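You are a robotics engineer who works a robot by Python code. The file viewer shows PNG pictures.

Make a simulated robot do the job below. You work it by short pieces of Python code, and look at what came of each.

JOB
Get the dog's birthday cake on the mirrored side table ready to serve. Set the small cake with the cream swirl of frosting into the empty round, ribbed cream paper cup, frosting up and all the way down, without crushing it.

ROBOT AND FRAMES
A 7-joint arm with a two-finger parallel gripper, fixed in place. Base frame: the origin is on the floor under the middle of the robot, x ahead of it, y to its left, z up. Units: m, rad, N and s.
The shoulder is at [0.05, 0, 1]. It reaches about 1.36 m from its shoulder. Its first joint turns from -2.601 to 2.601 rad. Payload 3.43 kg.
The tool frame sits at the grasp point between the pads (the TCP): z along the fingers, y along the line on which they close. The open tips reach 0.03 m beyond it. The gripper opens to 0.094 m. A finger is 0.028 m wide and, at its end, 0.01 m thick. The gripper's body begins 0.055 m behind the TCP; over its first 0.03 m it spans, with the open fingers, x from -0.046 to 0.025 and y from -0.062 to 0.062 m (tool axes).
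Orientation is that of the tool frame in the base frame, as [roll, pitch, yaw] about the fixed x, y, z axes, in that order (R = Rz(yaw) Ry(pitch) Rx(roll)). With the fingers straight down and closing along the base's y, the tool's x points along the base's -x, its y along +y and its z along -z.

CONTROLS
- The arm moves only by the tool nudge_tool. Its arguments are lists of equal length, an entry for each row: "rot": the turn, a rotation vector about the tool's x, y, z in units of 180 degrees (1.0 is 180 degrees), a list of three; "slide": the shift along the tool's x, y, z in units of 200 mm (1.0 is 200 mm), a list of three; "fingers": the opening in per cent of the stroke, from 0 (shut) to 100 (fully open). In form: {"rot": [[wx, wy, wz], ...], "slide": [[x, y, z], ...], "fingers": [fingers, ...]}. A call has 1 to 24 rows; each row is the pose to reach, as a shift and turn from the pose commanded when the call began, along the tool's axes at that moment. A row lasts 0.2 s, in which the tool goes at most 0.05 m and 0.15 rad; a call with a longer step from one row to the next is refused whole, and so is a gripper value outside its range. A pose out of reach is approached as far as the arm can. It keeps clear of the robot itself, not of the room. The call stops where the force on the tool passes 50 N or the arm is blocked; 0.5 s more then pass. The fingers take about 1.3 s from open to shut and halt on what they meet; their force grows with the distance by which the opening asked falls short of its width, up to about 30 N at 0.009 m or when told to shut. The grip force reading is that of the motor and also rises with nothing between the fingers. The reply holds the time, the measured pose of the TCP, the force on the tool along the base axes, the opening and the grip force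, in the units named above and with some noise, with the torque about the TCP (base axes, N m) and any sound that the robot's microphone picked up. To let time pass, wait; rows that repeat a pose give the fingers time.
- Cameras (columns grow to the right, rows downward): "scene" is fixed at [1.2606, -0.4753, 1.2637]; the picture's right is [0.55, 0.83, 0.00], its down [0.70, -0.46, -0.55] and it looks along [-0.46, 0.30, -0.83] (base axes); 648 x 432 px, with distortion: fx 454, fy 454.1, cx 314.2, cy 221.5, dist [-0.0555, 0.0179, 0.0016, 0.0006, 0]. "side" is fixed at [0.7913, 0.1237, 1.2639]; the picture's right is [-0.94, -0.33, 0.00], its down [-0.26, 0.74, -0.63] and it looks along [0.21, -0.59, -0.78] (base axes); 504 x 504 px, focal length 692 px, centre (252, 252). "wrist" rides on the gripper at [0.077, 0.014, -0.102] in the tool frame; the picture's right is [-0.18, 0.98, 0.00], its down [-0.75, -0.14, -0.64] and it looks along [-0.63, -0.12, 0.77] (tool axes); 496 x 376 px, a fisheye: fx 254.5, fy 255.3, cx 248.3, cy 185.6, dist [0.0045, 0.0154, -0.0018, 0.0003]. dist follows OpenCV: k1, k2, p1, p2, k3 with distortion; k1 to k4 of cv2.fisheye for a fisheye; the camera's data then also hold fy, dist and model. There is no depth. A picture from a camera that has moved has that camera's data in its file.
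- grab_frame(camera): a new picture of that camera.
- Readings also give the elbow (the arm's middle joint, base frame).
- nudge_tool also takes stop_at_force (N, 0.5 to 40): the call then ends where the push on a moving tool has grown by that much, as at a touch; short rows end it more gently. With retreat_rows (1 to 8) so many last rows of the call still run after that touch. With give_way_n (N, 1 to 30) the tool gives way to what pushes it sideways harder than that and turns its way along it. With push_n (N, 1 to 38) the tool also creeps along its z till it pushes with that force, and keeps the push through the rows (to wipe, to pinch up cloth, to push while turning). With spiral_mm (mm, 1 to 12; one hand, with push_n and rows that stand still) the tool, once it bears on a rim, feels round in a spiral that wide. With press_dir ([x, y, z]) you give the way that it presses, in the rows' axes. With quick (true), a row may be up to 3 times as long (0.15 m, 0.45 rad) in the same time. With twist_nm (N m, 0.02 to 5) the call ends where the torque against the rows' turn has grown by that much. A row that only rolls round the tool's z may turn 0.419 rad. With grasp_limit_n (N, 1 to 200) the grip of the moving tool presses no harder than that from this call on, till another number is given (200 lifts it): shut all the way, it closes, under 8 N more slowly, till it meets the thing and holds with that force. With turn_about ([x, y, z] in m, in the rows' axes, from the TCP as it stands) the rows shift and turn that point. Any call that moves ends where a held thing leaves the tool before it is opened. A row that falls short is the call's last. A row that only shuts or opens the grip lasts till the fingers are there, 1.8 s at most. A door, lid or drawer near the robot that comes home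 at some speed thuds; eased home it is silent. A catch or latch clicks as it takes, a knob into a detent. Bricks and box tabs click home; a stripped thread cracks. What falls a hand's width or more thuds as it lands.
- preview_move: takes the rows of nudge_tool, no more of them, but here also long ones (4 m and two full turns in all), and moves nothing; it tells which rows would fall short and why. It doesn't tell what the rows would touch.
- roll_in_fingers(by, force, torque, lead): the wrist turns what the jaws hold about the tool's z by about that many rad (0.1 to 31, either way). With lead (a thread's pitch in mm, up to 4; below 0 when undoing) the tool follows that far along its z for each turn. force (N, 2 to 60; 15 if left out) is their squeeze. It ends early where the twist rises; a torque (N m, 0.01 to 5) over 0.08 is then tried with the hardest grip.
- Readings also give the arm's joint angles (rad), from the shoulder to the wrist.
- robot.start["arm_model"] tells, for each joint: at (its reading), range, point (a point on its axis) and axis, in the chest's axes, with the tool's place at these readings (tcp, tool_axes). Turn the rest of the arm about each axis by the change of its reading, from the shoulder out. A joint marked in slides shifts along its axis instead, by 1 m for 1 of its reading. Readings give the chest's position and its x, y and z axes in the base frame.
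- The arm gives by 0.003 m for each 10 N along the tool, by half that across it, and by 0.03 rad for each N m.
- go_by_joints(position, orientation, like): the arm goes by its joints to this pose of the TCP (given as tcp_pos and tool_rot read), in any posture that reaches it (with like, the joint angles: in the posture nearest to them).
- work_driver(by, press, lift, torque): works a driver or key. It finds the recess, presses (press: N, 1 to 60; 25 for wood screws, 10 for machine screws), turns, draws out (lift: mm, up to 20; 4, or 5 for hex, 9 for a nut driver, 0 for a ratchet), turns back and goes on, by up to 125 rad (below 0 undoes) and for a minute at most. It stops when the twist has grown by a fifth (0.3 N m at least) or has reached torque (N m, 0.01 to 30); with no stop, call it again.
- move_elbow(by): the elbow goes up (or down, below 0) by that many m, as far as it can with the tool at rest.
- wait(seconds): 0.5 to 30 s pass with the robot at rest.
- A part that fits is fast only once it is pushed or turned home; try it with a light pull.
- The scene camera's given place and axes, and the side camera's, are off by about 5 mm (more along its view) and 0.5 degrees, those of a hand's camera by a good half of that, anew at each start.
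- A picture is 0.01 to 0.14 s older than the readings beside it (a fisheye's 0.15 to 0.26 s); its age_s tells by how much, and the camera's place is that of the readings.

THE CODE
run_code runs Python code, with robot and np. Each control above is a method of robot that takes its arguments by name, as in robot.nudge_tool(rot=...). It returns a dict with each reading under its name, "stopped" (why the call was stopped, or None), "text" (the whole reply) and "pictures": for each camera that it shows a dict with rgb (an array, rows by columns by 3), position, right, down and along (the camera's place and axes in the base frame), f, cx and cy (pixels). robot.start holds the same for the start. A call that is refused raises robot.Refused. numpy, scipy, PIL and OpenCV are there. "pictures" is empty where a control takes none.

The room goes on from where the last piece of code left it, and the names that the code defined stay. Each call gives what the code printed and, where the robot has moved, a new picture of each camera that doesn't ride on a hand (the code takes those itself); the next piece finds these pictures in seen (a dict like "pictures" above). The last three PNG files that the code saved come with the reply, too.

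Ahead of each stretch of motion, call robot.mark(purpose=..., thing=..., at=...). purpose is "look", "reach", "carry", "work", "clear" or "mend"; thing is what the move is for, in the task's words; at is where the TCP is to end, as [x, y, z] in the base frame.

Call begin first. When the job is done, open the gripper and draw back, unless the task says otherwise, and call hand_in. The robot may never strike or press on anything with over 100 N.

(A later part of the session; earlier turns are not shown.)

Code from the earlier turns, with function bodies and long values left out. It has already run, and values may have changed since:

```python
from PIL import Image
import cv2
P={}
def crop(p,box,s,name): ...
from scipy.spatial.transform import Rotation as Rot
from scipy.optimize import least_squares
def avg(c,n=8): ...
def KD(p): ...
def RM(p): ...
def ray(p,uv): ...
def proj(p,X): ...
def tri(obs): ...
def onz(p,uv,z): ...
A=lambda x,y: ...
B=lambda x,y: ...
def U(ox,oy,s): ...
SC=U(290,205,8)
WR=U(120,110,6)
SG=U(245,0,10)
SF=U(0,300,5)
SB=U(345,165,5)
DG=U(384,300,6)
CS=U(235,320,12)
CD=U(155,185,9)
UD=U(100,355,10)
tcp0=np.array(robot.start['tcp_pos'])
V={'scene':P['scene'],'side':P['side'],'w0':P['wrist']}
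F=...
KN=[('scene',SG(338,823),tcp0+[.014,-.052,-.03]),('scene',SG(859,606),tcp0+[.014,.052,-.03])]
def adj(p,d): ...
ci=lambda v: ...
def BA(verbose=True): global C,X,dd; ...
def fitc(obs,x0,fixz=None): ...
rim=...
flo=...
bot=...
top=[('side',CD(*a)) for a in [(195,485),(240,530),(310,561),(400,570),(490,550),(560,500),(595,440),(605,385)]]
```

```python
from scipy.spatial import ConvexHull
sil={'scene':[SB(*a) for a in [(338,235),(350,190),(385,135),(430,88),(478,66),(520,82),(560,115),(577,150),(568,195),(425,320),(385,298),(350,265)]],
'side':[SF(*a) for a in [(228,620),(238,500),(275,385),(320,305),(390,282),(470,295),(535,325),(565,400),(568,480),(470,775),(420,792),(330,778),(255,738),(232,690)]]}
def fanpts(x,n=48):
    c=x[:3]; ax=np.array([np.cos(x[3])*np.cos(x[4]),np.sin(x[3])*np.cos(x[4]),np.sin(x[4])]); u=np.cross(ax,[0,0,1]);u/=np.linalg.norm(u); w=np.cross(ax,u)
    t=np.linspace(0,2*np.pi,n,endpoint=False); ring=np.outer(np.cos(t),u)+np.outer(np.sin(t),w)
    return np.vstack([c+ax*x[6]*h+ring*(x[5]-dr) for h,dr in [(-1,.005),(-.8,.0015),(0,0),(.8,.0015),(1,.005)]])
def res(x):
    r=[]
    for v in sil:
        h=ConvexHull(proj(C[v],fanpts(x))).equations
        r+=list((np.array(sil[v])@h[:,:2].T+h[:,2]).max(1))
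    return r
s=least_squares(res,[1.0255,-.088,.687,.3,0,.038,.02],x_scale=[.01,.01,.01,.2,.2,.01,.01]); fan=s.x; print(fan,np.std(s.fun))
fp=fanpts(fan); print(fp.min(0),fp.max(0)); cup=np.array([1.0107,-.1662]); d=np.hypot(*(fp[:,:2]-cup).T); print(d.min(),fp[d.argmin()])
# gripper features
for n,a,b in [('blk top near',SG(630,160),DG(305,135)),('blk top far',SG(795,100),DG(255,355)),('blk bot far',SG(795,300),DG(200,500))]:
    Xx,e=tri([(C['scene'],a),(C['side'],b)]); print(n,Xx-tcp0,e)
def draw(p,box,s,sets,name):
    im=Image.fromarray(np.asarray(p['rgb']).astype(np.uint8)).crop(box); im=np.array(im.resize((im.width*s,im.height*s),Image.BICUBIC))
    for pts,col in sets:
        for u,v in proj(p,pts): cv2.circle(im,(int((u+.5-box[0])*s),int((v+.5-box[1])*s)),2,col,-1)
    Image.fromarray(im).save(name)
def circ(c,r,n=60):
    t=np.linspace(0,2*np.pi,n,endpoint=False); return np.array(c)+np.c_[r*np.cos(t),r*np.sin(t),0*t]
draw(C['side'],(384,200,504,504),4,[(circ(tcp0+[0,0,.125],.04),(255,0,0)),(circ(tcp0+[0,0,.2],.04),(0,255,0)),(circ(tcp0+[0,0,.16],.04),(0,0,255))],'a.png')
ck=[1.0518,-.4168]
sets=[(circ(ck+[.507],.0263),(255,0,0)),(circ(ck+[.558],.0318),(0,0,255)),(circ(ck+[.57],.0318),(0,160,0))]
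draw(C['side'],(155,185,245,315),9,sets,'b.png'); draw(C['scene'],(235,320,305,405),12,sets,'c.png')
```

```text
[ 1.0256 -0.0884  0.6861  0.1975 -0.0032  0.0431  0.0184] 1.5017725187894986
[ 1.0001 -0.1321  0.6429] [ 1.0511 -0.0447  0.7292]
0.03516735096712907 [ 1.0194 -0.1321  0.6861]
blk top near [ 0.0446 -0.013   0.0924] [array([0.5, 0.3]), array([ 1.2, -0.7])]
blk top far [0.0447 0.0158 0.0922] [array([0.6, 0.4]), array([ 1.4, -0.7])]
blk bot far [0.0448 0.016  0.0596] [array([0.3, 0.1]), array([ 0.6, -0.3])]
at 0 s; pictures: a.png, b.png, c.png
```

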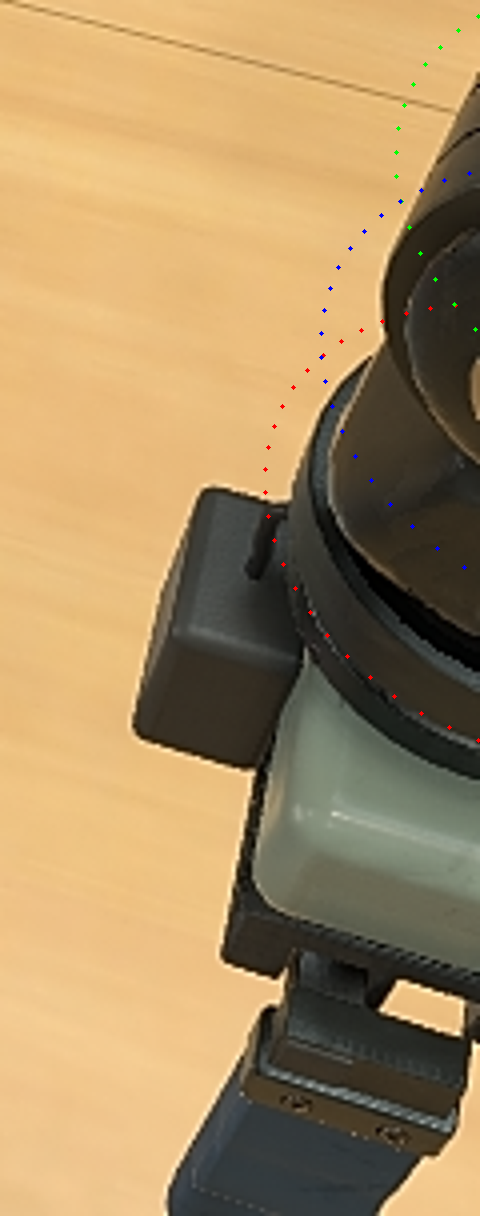

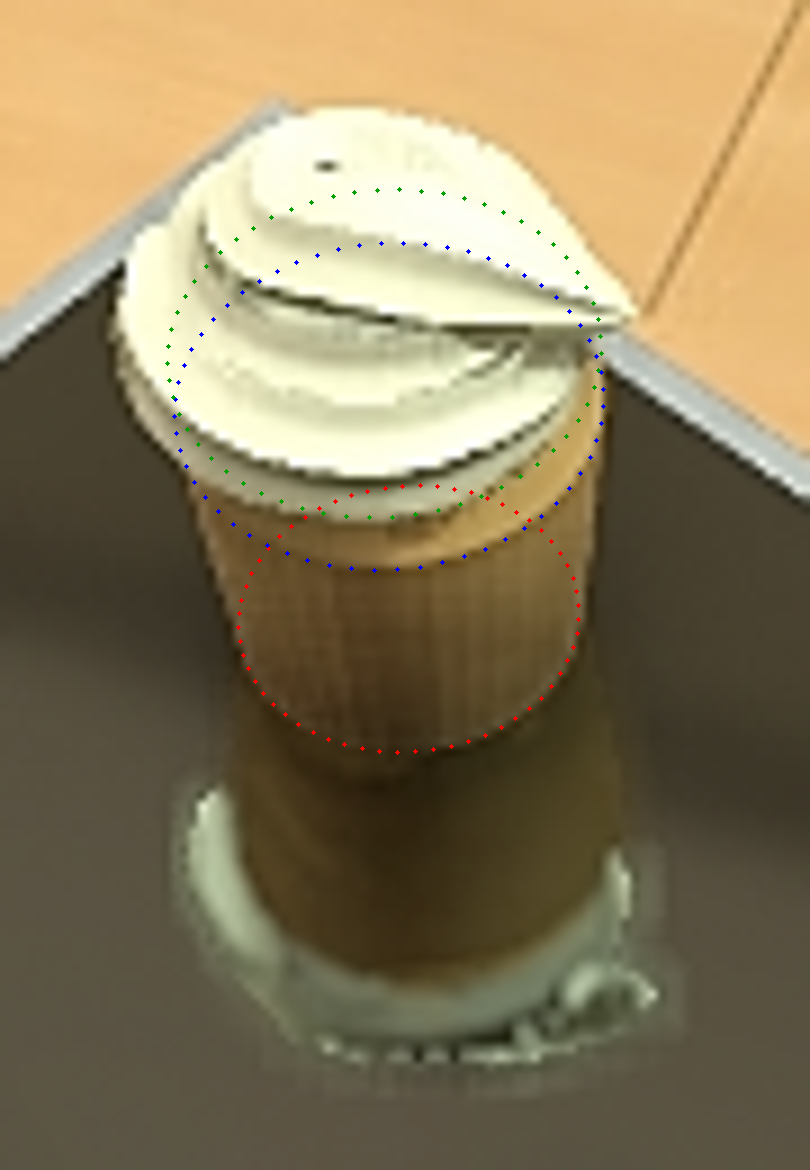

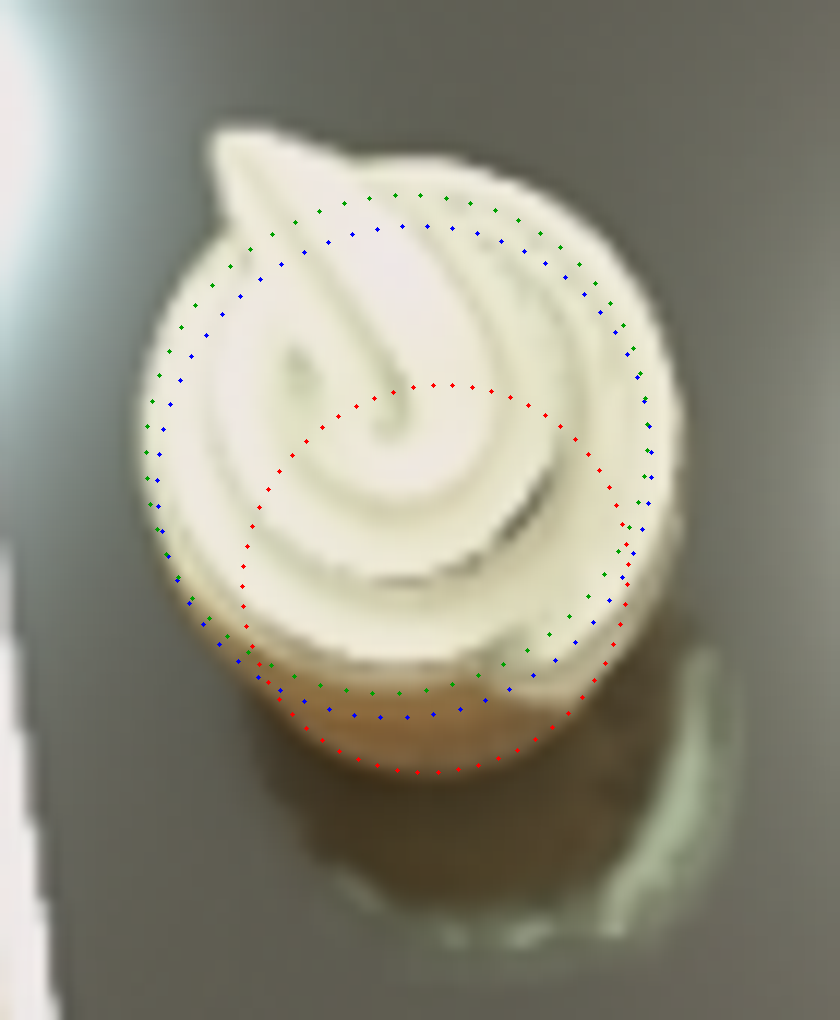

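```python
def Rtool(az,tilt):
    a=np.radians(az);t=np.radians(tilt); h=np.array([np.cos(a),np.sin(a),0]); up=np.array([0,0,1.])
    x=h*np.cos(t)-up*np.sin(t); z=-h*np.sin(t)-up*np.cos(t); return np.c_[x,np.cross(z,x),z]
def boxd(pts,lo,hi):
    q=np.maximum(np.array(lo)-pts,pts-np.array(hi)); return np.linalg.norm(np.maximum(q,0),axis=1)+np.minimum(q.max(1),0)
def gripd(pts,p,R,w):
    q=(pts-p)@R
    bs={'body':([-.027,-.064,-.12],[.027,.064,-.055]),'blk':([-.046,-.018,-.097],[0,.018,-.055]),'wr':([-.042,-.045,-.24],[.042,.045,-.11]),'f+':([-.014,w/2,-.055],[.014,w/2+.014,.03]),'f-':([-.014,-w/2-.014,-.055],[.014,-w/2,.03]),'cam':([.02,-.02,-.135],[.105,.045,-.08])}
    d={k:boxd(q,*b).min() for k,b in bs.items()}; k=min(d,key=d.get); return k,round(d[k],4)
lidp=[('scene',SC(*a)) for a in [(482,790),(540,655),(690,600),(840,665),(907,810),(850,940),(560,925)]]+[('side',SF(*a)) for a in [(410,220),(470,100),(620,42),(740,90),(783,190)]]
print('lid',fitc(lidp,[1.07,-.22,.566,.042]))
for z in [.586,.575,.57,.565]:
    a,b=onz(C['scene'],SC(707,240),z),onz(C['scene'],SC(848,335),z); e=(b-a)[:2]/np.linalg.norm((b-a)[:2]); print('flap low',z,abs(e[0]*(cup-a[:2])[1]-e[1]*(cup-a[:2])[0]))
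a,b=onz(C['side'],UD(332,648),.586),onz(C['side'],UD(700,655),.586); e=(b-a)[:2]/np.linalg.norm((b-a)[:2]); print('flap top',a,b,abs(e[0]*(cup-a[:2])[1]-e[1]*(cup-a[:2])[0]))
tc=np.mean([X['tr%d'%i] for i in (1,2,3,4)],0); tq=[tc+(X['tr%d'%i]-tc)*1.25 for i in (1,2,3,4,1)]
OB={'fan':fp,'tub':circ(X['lid'],.043),'treat':np.vstack([np.linspace(tq[i],tq[i+1],20) for i in range(4)]),'gold':circ([1.179,-.236,.631],.033),'brown':circ([1.166,-.149,.641],.026)}
for az in [270,280,290]:
  for t in [12,16,20]:
    R=Rtool(az,t); p=np.r_[cup,.562]-R[:,2]*.026
    print(az,t,{k:gripd(v,p,R,.08) for k,v in OB.items()})
cmdp=np.array([.7107,-.1343,.7867]); cmdR=Rtool(180,0)
def rows(poses,f):
    f=np.broadcast_to(f,len(poses))
    return dict(rot=[(Rot.from_matrix(cmdR.T@R).as_rotvec()/np.pi).tolist() for p,R in poses],slide=[(cmdR.T@(p-cmdp)/.2).tolist() for p,R in poses],fingers=[float(v) for v in f])
def ease(n): s=np.arange(1,n+1)/n; return s*s*(3-2*s)
Rg=Rtool(228,16); pg=np.r_[ck,.558]-Rg[:,2]*.026; pre=pg-Rg[:,2]*.075
ctl=pre-Rg[:,2]*.09
path=[((1-s)**2*cmdp+2*s*(1-s)*ctl+s*s*pre,Rtool(180+48*s,16*s)) for s in ease(16)]
print(pg,pre,np.linalg.norm(np.diff([p for p,R in path],axis=0),axis=1).max())
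Rp=Rtool(280,16); pp=np.r_[cup,.562]-Rp[:,2]*.026
print(robot.preview_move(**rows(path+[(pg,Rg),(pg+[0,0,.08],Rg),(pp+[0,0,.08],Rp),(pp,Rp)],100))['text'])
```

```text
lid (array([ 1.0734, -0.2242,  0.5662,  0.0428]), np.float64(0.0006041408734127487))
flap low 0.586 0.023713432294573757
flap low 0.575 0.030090316686260526
flap low 0.57 0.032988900500663595
flap low 0.565 0.03588748431506661
flap top [ 1.0082 -0.1303  0.586 ] [ 0.9715 -0.1422  0.586 ] 0.03491956897445575
270 12 {'fan': ('blk', np.float64(0.0122)), 'tub': ('f-', np.float64(0.0011)), 'treat': ('f+', np.float64(0.0111)), 'gold': ('body', np.float64(0.0748)), 'brown': ('body', np.float64(0.0659))}
270 16 {'fan': ('blk', np.float64(0.0193)), 'tub': ('f-', np.float64(0.0005)), 'treat': ('f+', np.float64(0.0124)), 'gold': ('body', np.float64(0.0735)), 'brown': ('body', np.float64(0.0666))}
270 20 {'fan': ('blk', np.float64(0.0259)), 'tub': ('f-', np.float64(-0.0)), 'treat': ('f+', np.float64(0.0136)), 'gold': ('body', np.float64(0.0724)), 'brown': ('body', np.float64(0.0677))}
280 12 {'fan': ('blk', np.float64(0.0103)), 'tub': ('f-', np.float64(0.01)), 'treat': ('f+', np.float64(0.0181)), 'gold': ('body', np.float64(0.0721)), 'brown': ('body', np.float64(0.066))}
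280 16 {'fan': ('blk', np.float64(0.0174)), 'tub': ('f-', np.float64(0.0093)), 'treat': ('f+', np.float64(0.0193)), 'gold': ('body', np.float64(0.069)), 'brown': ('body', np.float64(0.066))}
280 20 {'fan': ('blk', np.float64(0.0241)), 'tub': ('f-', np.float64(0.0085)), 'treat': ('f+', np.float64(0.0203)), 'gold': ('body', np.float64(0.0661)), 'brown': ('body', np.float64(0.066))}
290 12 {'fan': ('blk', np.float64(0.0076)), 'tub': ('f-', np.float64(0.0178)), 'treat': ('f+', np.float64(0.0251)), 'gold': ('body', np.float64(0.0732)), 'brown': ('body', np.float64(0.0618))}
290 16 {'fan': ('blk', np.float64(0.0147)), 'tub': ('f-', np.float64(0.0169)), 'treat': ('f+', np.float64(0.0262)), 'gold': ('body', np.float64(0.0685)), 'brown': ('body', np.float64(0.0618))}
290 20 {'fan': ('blk', np.float64(0.0214)), 'tub': ('f-', np.float64(0.0159)), 'treat': ('f+', np.float64(0.027)), 'gold': ('body', np.float64(0.0638)), 'brown': ('body', np.float64(0.0618))}
[ 1.047  -0.4221  0.583 ] [ 1.0332 -0.4375  0.6551] 0.05518064670755944
every row is in reach
at 0 s; pictures: scene, side
```

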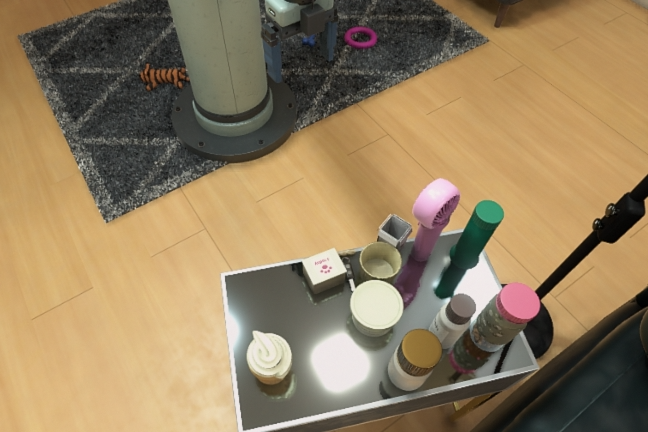

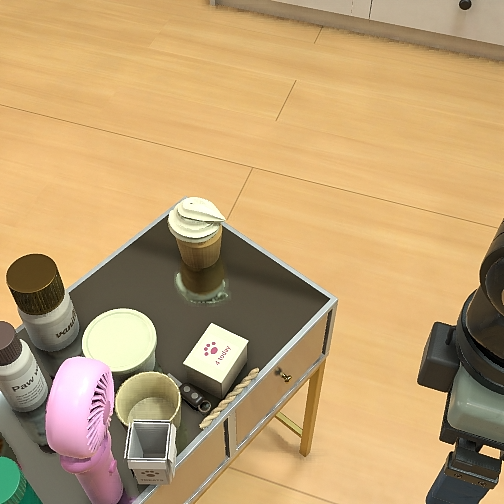

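```python
print('swirl top',tri([(C['scene'],CS(392,425)),(C['side'],CD(325,165))]))
def go(poses,f,**k):
    global cmdp,cmdR,last
    last=robot.nudge_tool(**rows(poses,f),**k)
    if last['stopped'] is None: cmdp,cmdR=np.array(poses[-1][0]),poses[-1][1]
    else: cmdp,cmdR=np.array(last['tcp_pos']),Rot.from_euler('xyz',last['tool_rot']).as_matrix()
    print(last['text']); return last
Rg=Rtool(230,15); pg=np.r_[ck,.558]-Rg[:,2]*.026; pre=pg-Rg[:,2]*.065
ctl=pre-Rg[:,2]*.11
path=[((1-s)**2*cmdp+2*s*(1-s)*ctl+s*s*pre,Rtool(180+50*s,15*s)) for s in ease(19)]
cakepts=np.vstack([circ(ck+[.59],.04),circ(ck+[.618],.02),circ(ck+[.618],.01)])
cl=min(gripd(cakepts,p,R,.094)[1] for p,R in path); st=np.linalg.norm(np.diff([p for p,R in path],axis=0),axis=1).max(); print(cl,st)
assert cl>.015 and st<.05
robot.mark(purpose='reach',thing='small cake with the cream swirl of frosting',at=pg.tolist())
go(path,100)
for c,n in [('scene','scene1'),('side','side1'),('wrist','w1')]: V[n]=avg(c); C[n]=adj(V[n],dd[ci(n)])
draw(C['w1'],(100,20,400,280),4,sets,'a.png')
crop(V['w1'],(0,0,496,376),2,'b.png')
crop(V['w1'],(170,60,330,220),7,'c.png')
```

```text
swirl top (array([ 1.0602, -0.4195,  0.6043]), [array([-0.2, -0.1]), array([-0.2,  0.1])])
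0.0272 0.04661342824926738
time: 4.2
tcp_pos: [1.037, -0.4354, 0.6452]
tool_rot: [3.14, 0.261, -2.266]
wrist_force: [0.9, 0.2, -0.3]
torque: [-0.02, 0.03, -0.02]
width: 0.0941
finger_force: 0.1
joint angles: [0.463, 1.421, 0.291, 0.288, 0.262, -1.367, -1.382]
elbow: [0.9183, -0.4324, 0.8528]
joints allow a turn about the tool's z of: [4.363, -1.571]
chest position: [0.0001, -0.0004, 0.9992]
chest axes: [[1.0, 0.0, 0.0], [0.0, 1.0, 0.0], [0.0, 0.0, 1.0]]
at 4 s; pictures: scene, side, a.png, b.png, c.png
```

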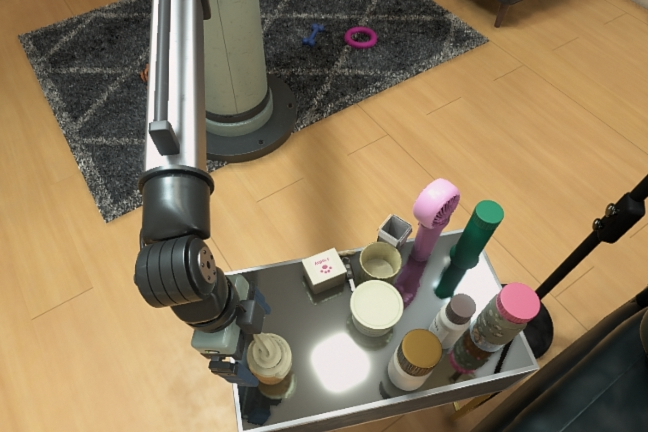

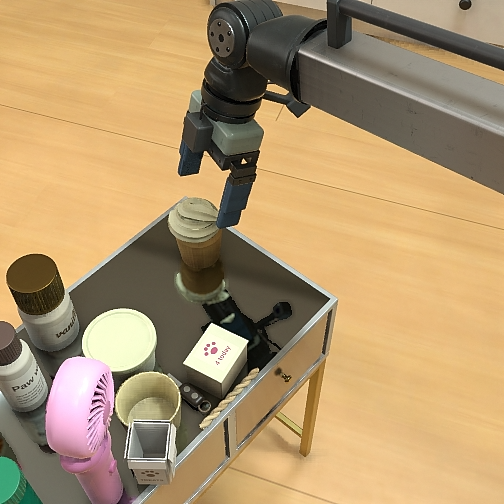

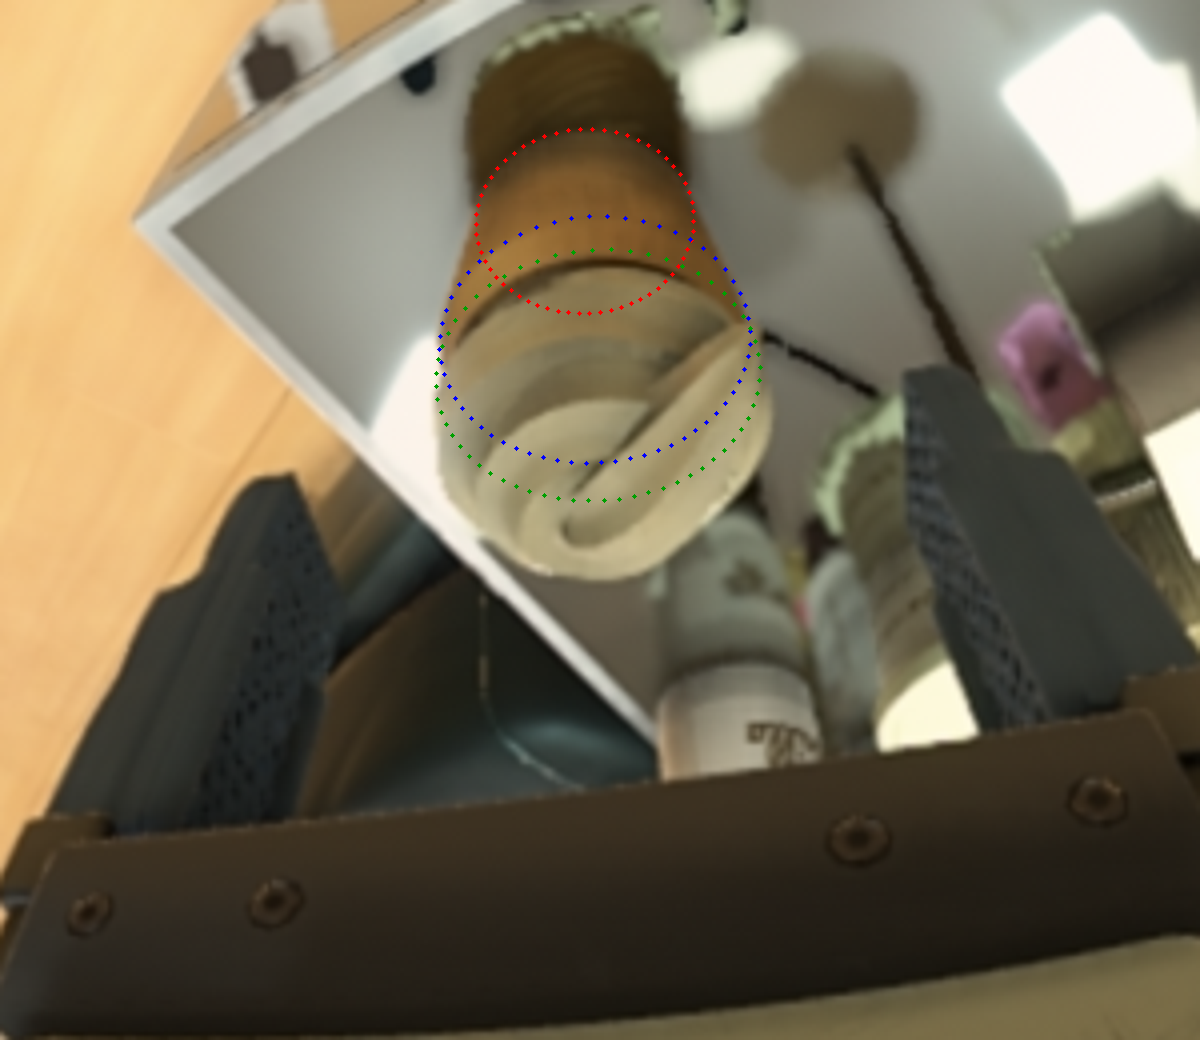

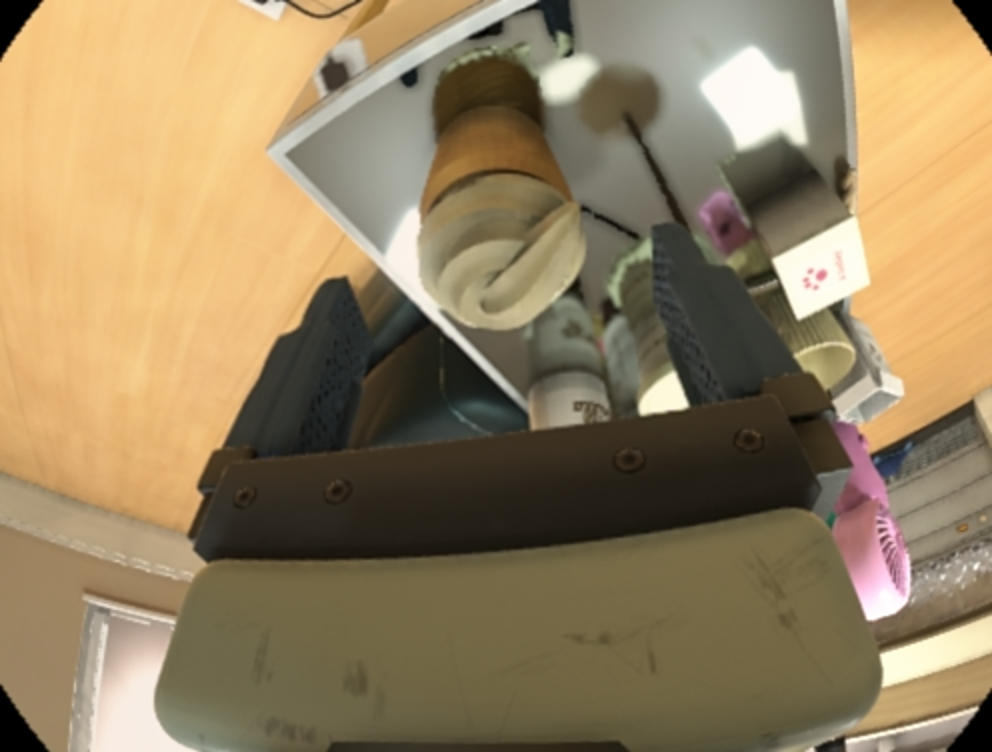

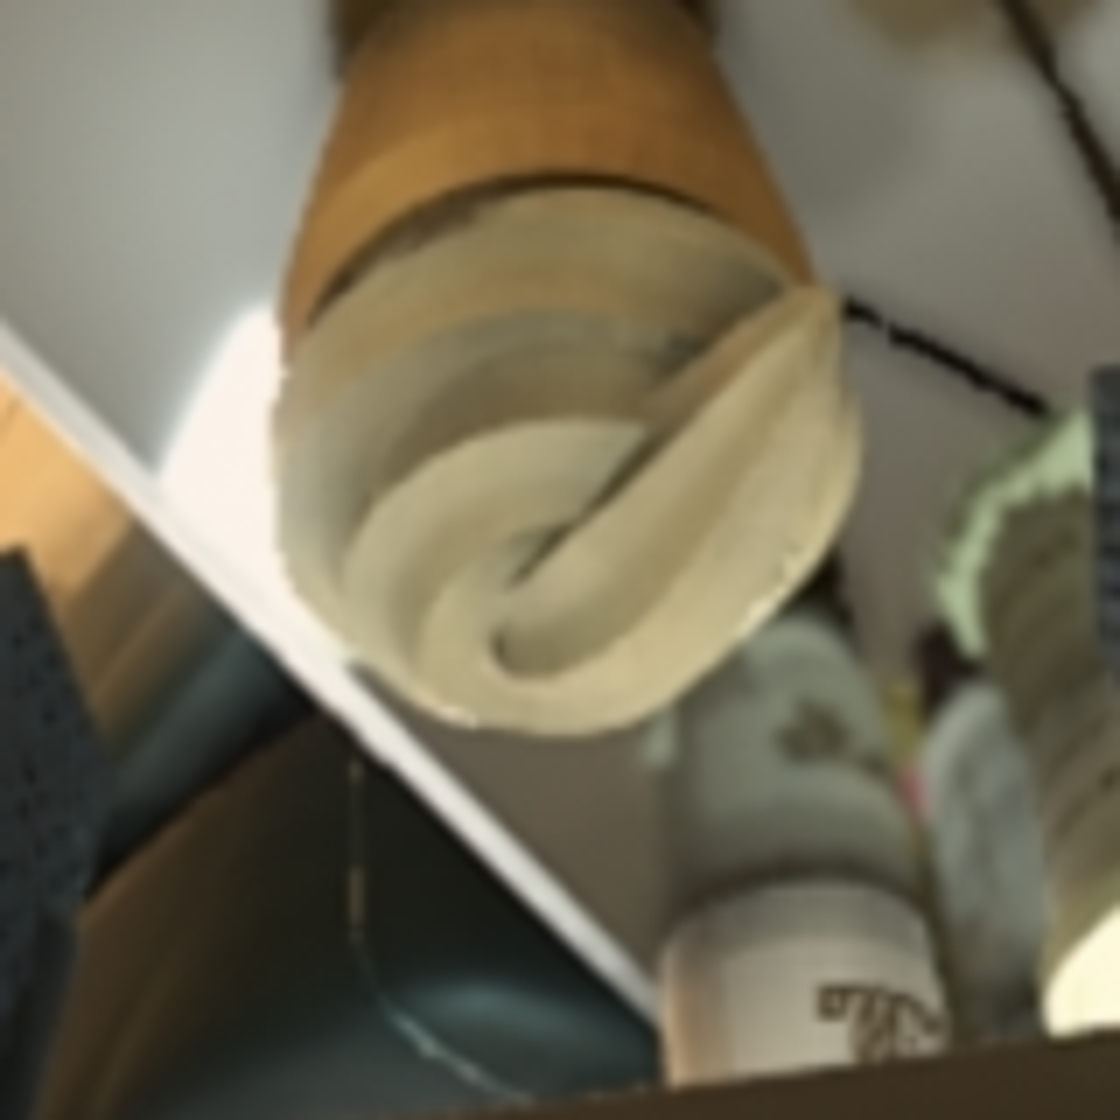

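```python
def meas(n=6):
    rs=[robot.grab_frame(camera='wrist') for i in range(n)]
    if 'tcp_pos' not in rs[0]: return np.array(last['tcp_pos']),Rot.from_euler('xyz',last['tool_rot']).as_matrix()
    return np.mean([r['tcp_pos'] for r in rs],0),Rot.from_euler('xyz',[r['tool_rot'] for r in rs]).mean().as_matrix()
p1,R1=meas(); print(p1,cmdp,Rot.from_matrix(cmdR.T@R1).as_rotvec())
def tips(p,R,w): return np.array([p+R@[x,s*(w/2+y),.03] for s in(-1,1) for x in(-.014,.014) for y in (0,.01)])
draw(C['side1'],(165,130,265,240),10,[(tips(p1,R1,.094),(255,0,0))],'a.png')
draw(C['w1'],(350,80,470,220),8,[(np.array([X[k] for k in ['box1','box2','box3','box4','paw','tr1','tr2','tr3','tr4']]),(255,0,0)),(circ([1.0107,-.1662,.5607],.0354),(0,0,255))],'b.png')
draw(C['w1'],(120,40,370,200),5,[(tips(p1,R1,.094),(255,0,0)),([X['tip'],[1.0602,-.4195,.6043]],(0,0,255))],'c.png')
```

```text
[ 1.037  -0.4354  0.6452] [ 1.0367 -0.4348  0.6459] [-0.0023  0.0008 -0.0028]
at 4 s; pictures: a.png, b.png, c.png
```

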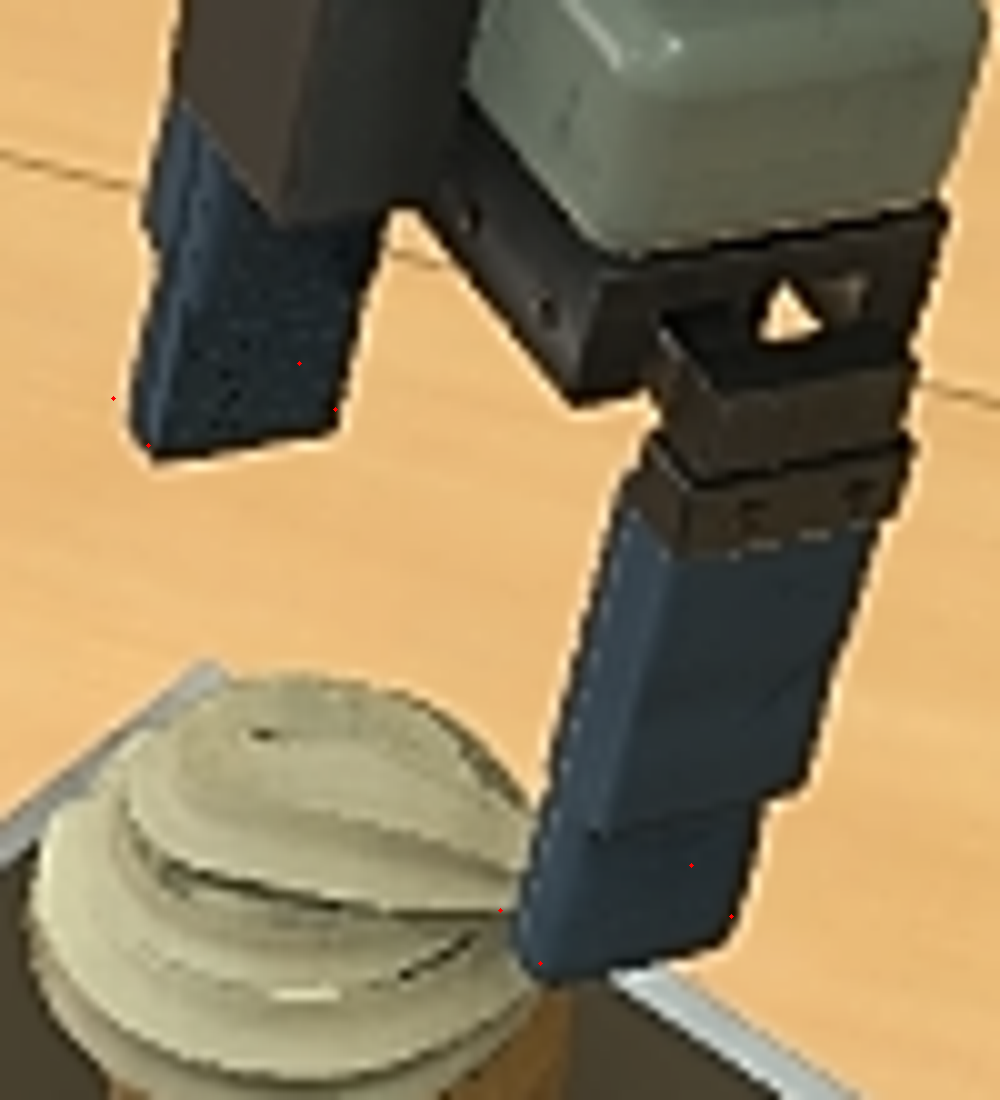

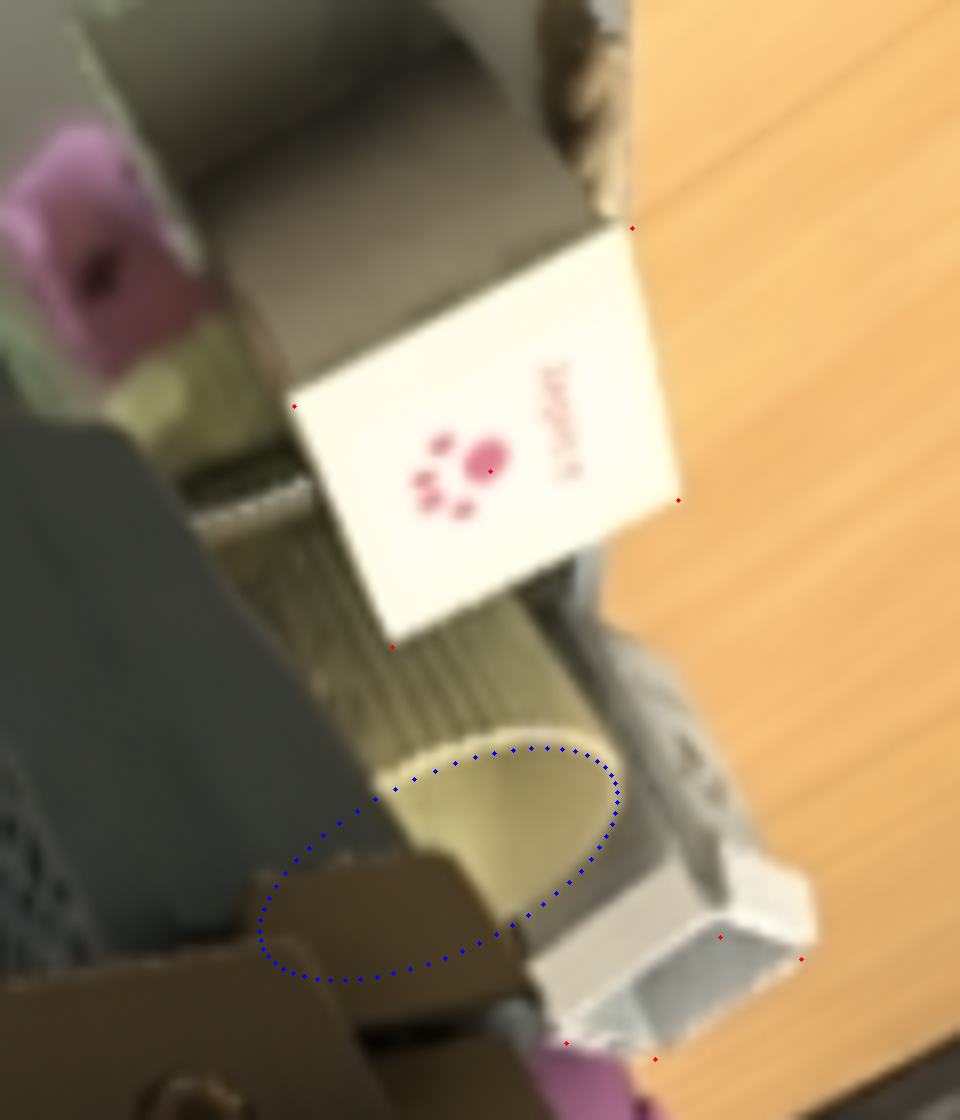

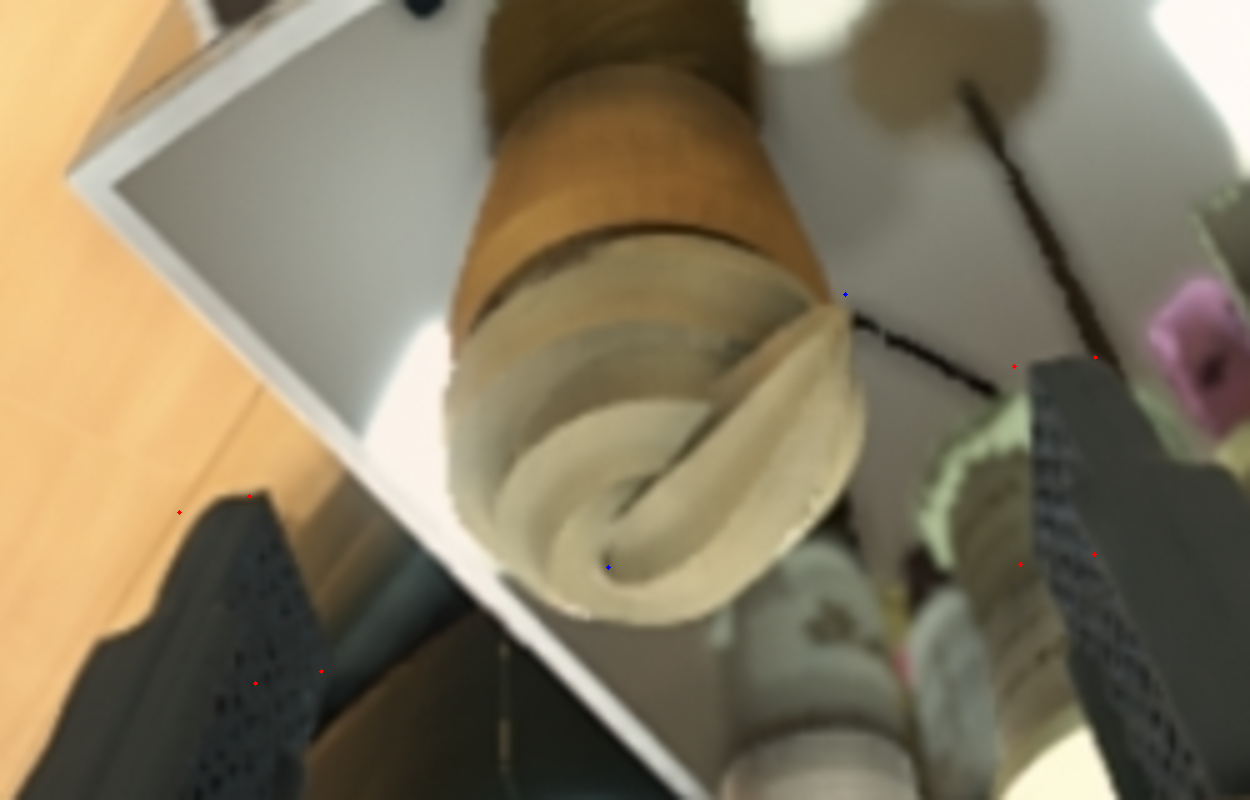

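```python
S1=U(165,130,10); WB=U(350,80,8); WC=U(120,40,5)
KN+=[('side',S1(155,465),p1+R1@[-.014,-.047,.03]),('side',S1(337,430),p1+R1@[.014,-.047,.03]),('side',S1(637,965),p1+R1@[0,.056,.03]),
('w1',WC(267,490),p1+R1@[.014,-.047,.03]),('w1',WC(335,662),p1+R1@[-.014,-.047,.03]),('w1',WC(1030,365),p1+R1@[.014,.047,.03]),('w1',WC(1033,555),p1+R1@[-.014,.047,.03])]
for n,uv in [('box1',WB(628,220)),('box2',WB(683,495)),('box3',WB(393,644)),('box4',WB(288,397)),('paw',WB(487,461)),('tr4',WB(718,915)),('tip',WC(845,302))]: F[n]['w1']=uv
F['sw']={'scene':CS(392,425),'side':CD(325,165),'w1':WC(608,562)}
F['farc']={'side':S1(208,660),'w1':WC(66,180)}
BA()
rim2=rim+[('w1',WB(*a)) for a in [(400,775),(470,742),(550,733),(610,755),(622,790)]]
print('rim',fitc(rim2,[1.01,-.17,.57,.037])); print('floor',fitc(flo,[1.01,-.17,.525,.03]))
bot2=bot+[('w1',WC(*a)) for a in [(510,125),(560,80),(630,62),(700,77),(745,120)]]
print('cake bottom',fitc(bot2,[1.04,-.4,.52,.025]))
top2=top+[('w1',WC(*a)) for a in [(475,260),(520,205),(570,178),(640,168)]]
print('cake top',fitc(top2,[1.04,-.4,.56,.03]))
im=V['w1']['rgb'][40:180,190:310]; im=np.clip((im-40)*1.7,0,255).astype(np.uint8); Image.fromarray(im).resize((960,1120),Image.BICUBIC).save('a.png')
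crop(V['scene1'],(225,300,305,405),10,'b.png')
```

```text
[[ 0.0021  0.003   0.004   0.0057 -0.0016 -0.0011]
 [ 0.0022  0.0018 -0.0027  0.0032 -0.003   0.0012]
 [-0.0014  0.0021 -0.0055  0.0021  0.0002  0.0001]]
corner [ 0.852  -0.408   0.5077] {'scene': [0.1, 0.2], 'side': [0.2, 0.3], 'w0': [-0.2, 0.4]}
cin [ 0.8625 -0.4048  0.5084] {'scene': [-0.0, -0.1], 'side': [-0.3, 0.2], 'w0': [-0.5, -0.0]}
tip [ 1.0132 -0.4202  0.5934] {'scene': [0.4, -0.1], 'side': [-0.3, -0.4], 'w1': [0.1, -0.3]}
box1 [ 0.9327 -0.2821  0.5533] {'scene': [0.0, 0.5], 'side': [0.3, 0.2], 'w0': [0.2, 0.7], 'w1': [0.2, -0.1]}
box2 [ 0.9436 -0.2191  0.5533] {'scene': [0.1, -0.3], 'side': [0.2, -0.0], 'w0': [0.1, 0.1], 'w1': [-0.3, -0.0]}
box3 [ 0.9949 -0.2279  0.5537] {'scene': [0.3, -0.2], 'side': [0.0, -0.2], 'w1': [-0.0, -0.2]}
box4 [ 0.9842 -0.2912  0.5534] {'scene': [-0.4, -0.1], 'side': [-0.7, -0.3], 'w0': [0.1, -0.8], 'w1': [0.2, 0.0]}
paw [ 0.9669 -0.2559  0.5542] {'scene': [-0.1, 0.2], 'side': [0.1, -0.2], 'w0': [0.3, -0.2], 'w1': [0.1, 0.1]}
key1 [ 0.9876 -0.2148  0.5187] {'scene': [0.1, 0.0], 'side': [0.0, -0.0]}
key2 [ 0.975  -0.209   0.5201] {'scene': [0.2, 0.1], 'side': [0.1, -0.0]}
lid [ 1.0745 -0.2266  0.5665] {'scene': [0.0, 0.0], 'side': [0.0, -0.0]}
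knob [ 0.8864 -0.3047  0.4487] {'side': [0.0, -0.1], 'w0': [0.2, -0.1]}
tr2 [ 0.9958 -0.0928  0.5837] {'scene': [0.2, 0.0], 'side': [0.1, -0.0]}
tr3 [ 1.0072 -0.1299  0.5857] {'scene': [0.2, 0.1], 'side': [0.1, -0.0]}
tr4 [ 0.9716 -0.142   0.5851] {'scene': [-0.8, 0.3], 'side': [0.1, 0.4], 'w1': [-0.2, 0.6]}
tr1 [ 0.9599 -0.1047  0.5839] {'scene': [-0.8, -0.2], 'side': [-0.4, 0.1]}
sw [ 1.061  -0.4216  0.6054] {'scene': [-0.1, -0.0], 'side': [0.1, 0.3], 'w1': [-0.1, 0.1]}
farc [ 1.1135 -0.5116  0.5107] {'side': [0.1, 0.1], 'w1': [-0.0, 0.1]}
scene [ 1.0022 -0.4423] [3.4006 4.7543]
scene [ 0.1524 -0.5589] [2.1827 4.7429]
side [-0.1603  0.1335] [3.3539 3.62  ]
side [0.2513 0.0619] [3.7767 3.4952]
side [-0.1844 -0.8053] [3.5799 2.797 ]
w1 [ 0.0021 -0.1449] [-4.8501  2.3105]
w1 [0.406  0.3879] [-3.5839  3.7671]
w1 [-0.593 -0.79 ] [0.0315 0.5632]
w1 [-0.2264  0.4486] [0.3318 3.1709]
rim (array([ 1.0112, -0.1683,  0.5606,  0.0356]), np.float64(0.0005245283745893147))
floor (array([ 1.012 , -0.1683,  0.5129,  0.0288]), np.float64(0.0007326339038166826))
cake bottom (array([ 1.0532, -0.4188,  0.507 ,  0.0261]), np.float64(0.0005029664316693111))
cake top (array([ 1.0528, -0.4188,  0.559 ,  0.0317]), np.float64(0.0003566896777409797))
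at 4 s; pictures: a.png, b.png
```

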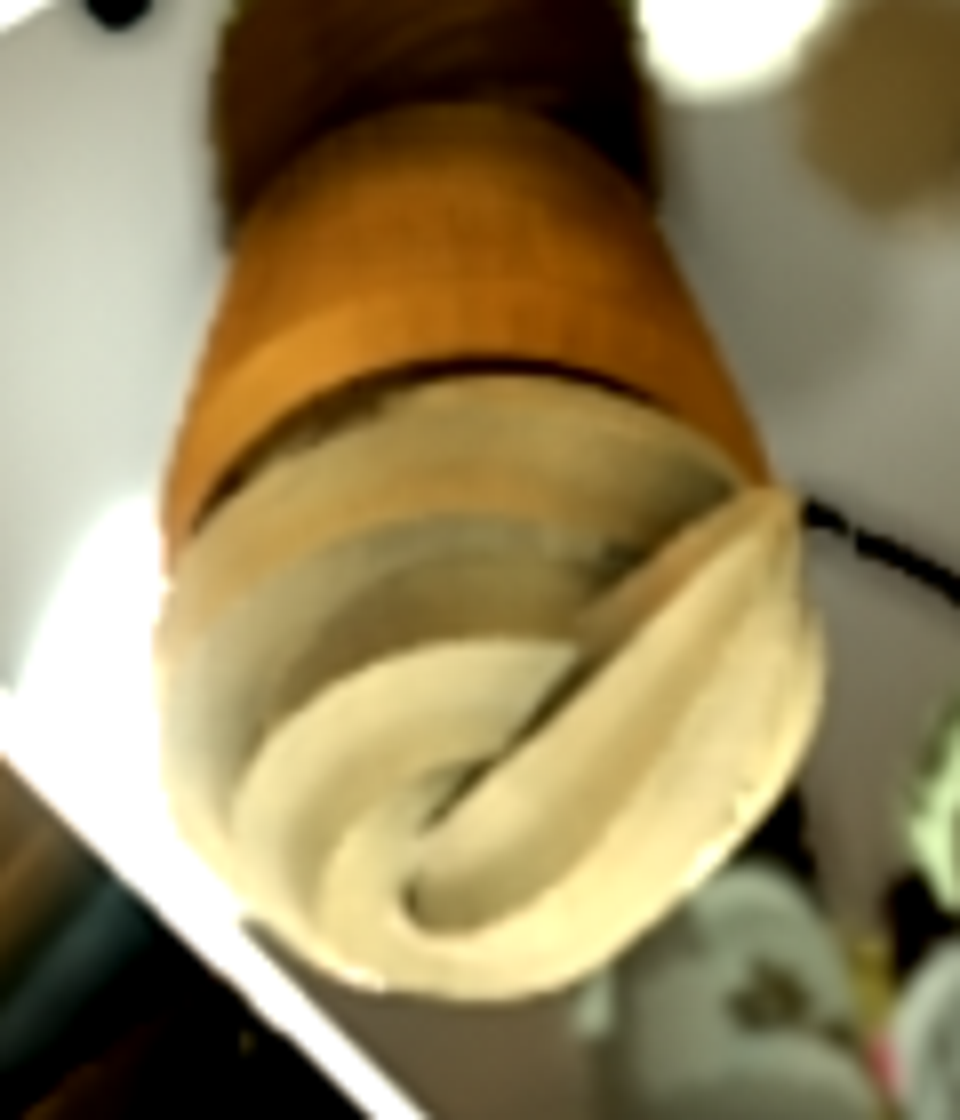

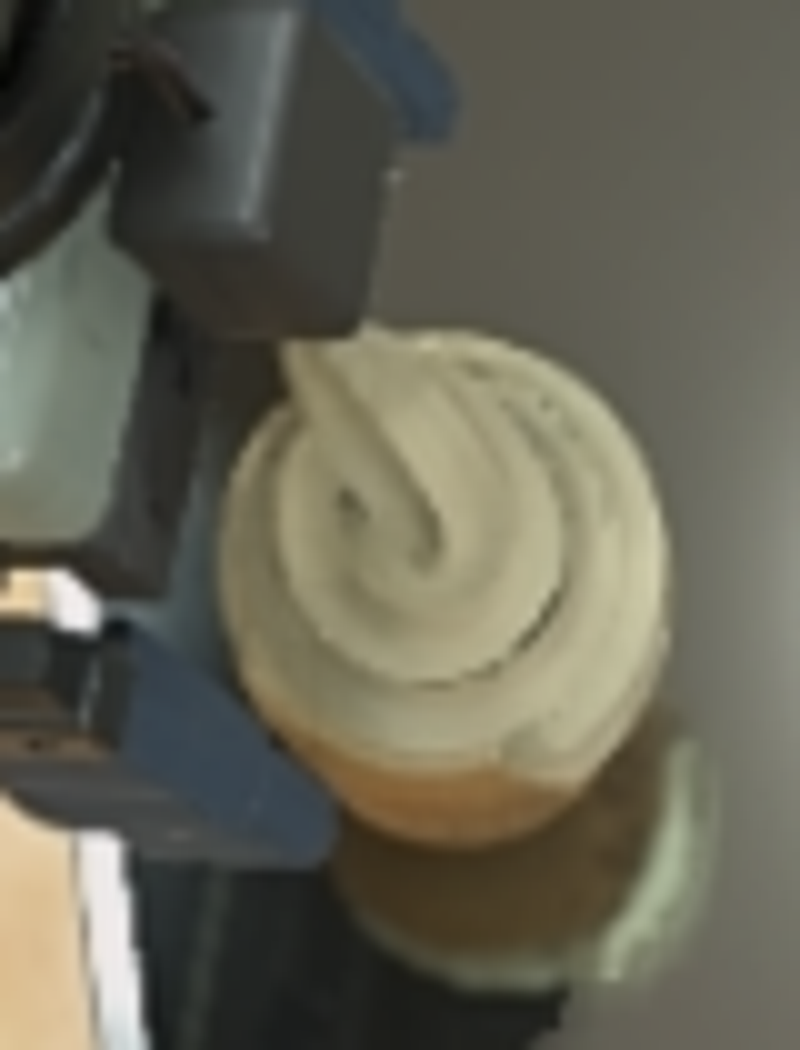

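```python
ck=[1.053,-.4188]; cup=np.array([1.0114,-.1683])
cmdp=p1.copy()   # take the measured place as the reference
pg=np.r_[ck,.559]-Rg@[.005,0,.026]
robot.mark(purpose='reach',thing='small cake with the cream swirl of frosting',at=pg.tolist())
e=ease(6); go([(cmdp+(pg-cmdp)*s,Rg) for s in e],100-8*e)
for c,n in [('scene','scene2'),('side','side2'),('wrist','w2')]: V[n]=avg(c); C[n]=adj(V[n],dd[ci(n)])
p2,R2=meas(); print(p2,pg)
sets=[(circ(ck+[.5075],.0261),(255,0,0)),(circ(ck+[.559],.0317),(0,0,255))]
draw(C['w2'],(100,40,400,280),4,sets,'a.png'); draw(C['side2'],(150,160,260,290),8,sets,'b.png'); draw(C['scene2'],(215,300,315,415),8,sets,'c.png')
```

```text
time: 5.8
tcp_pos: [1.052, -0.419, 0.5862]
tool_rot: [3.138, 0.262, -2.268]
wrist_force: [0.1, 0.0, 0.0]
torque: [0.01, 0.05, -0.02]
width: 0.0867
finger_force: 0.0
joint angles: [0.443, 1.367, 0.298, 0.295, 0.264, -1.312, -1.377]
elbow: [0.9306, -0.4154, 0.8007]
joints allow a turn about the tool's z of: [4.363, -1.571]
chest position: [0.0001, -0.0004, 0.9992]
chest axes: [[1.0, 0.0, 0.0], [0.0, 1.0, 0.0], [0.0, 0.0, 1.0]]
[ 1.052  -0.419   0.5862] [ 1.0518 -0.4203  0.5854]
at 6 s; pictures: scene, side, a.png, b.png, c.png
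```

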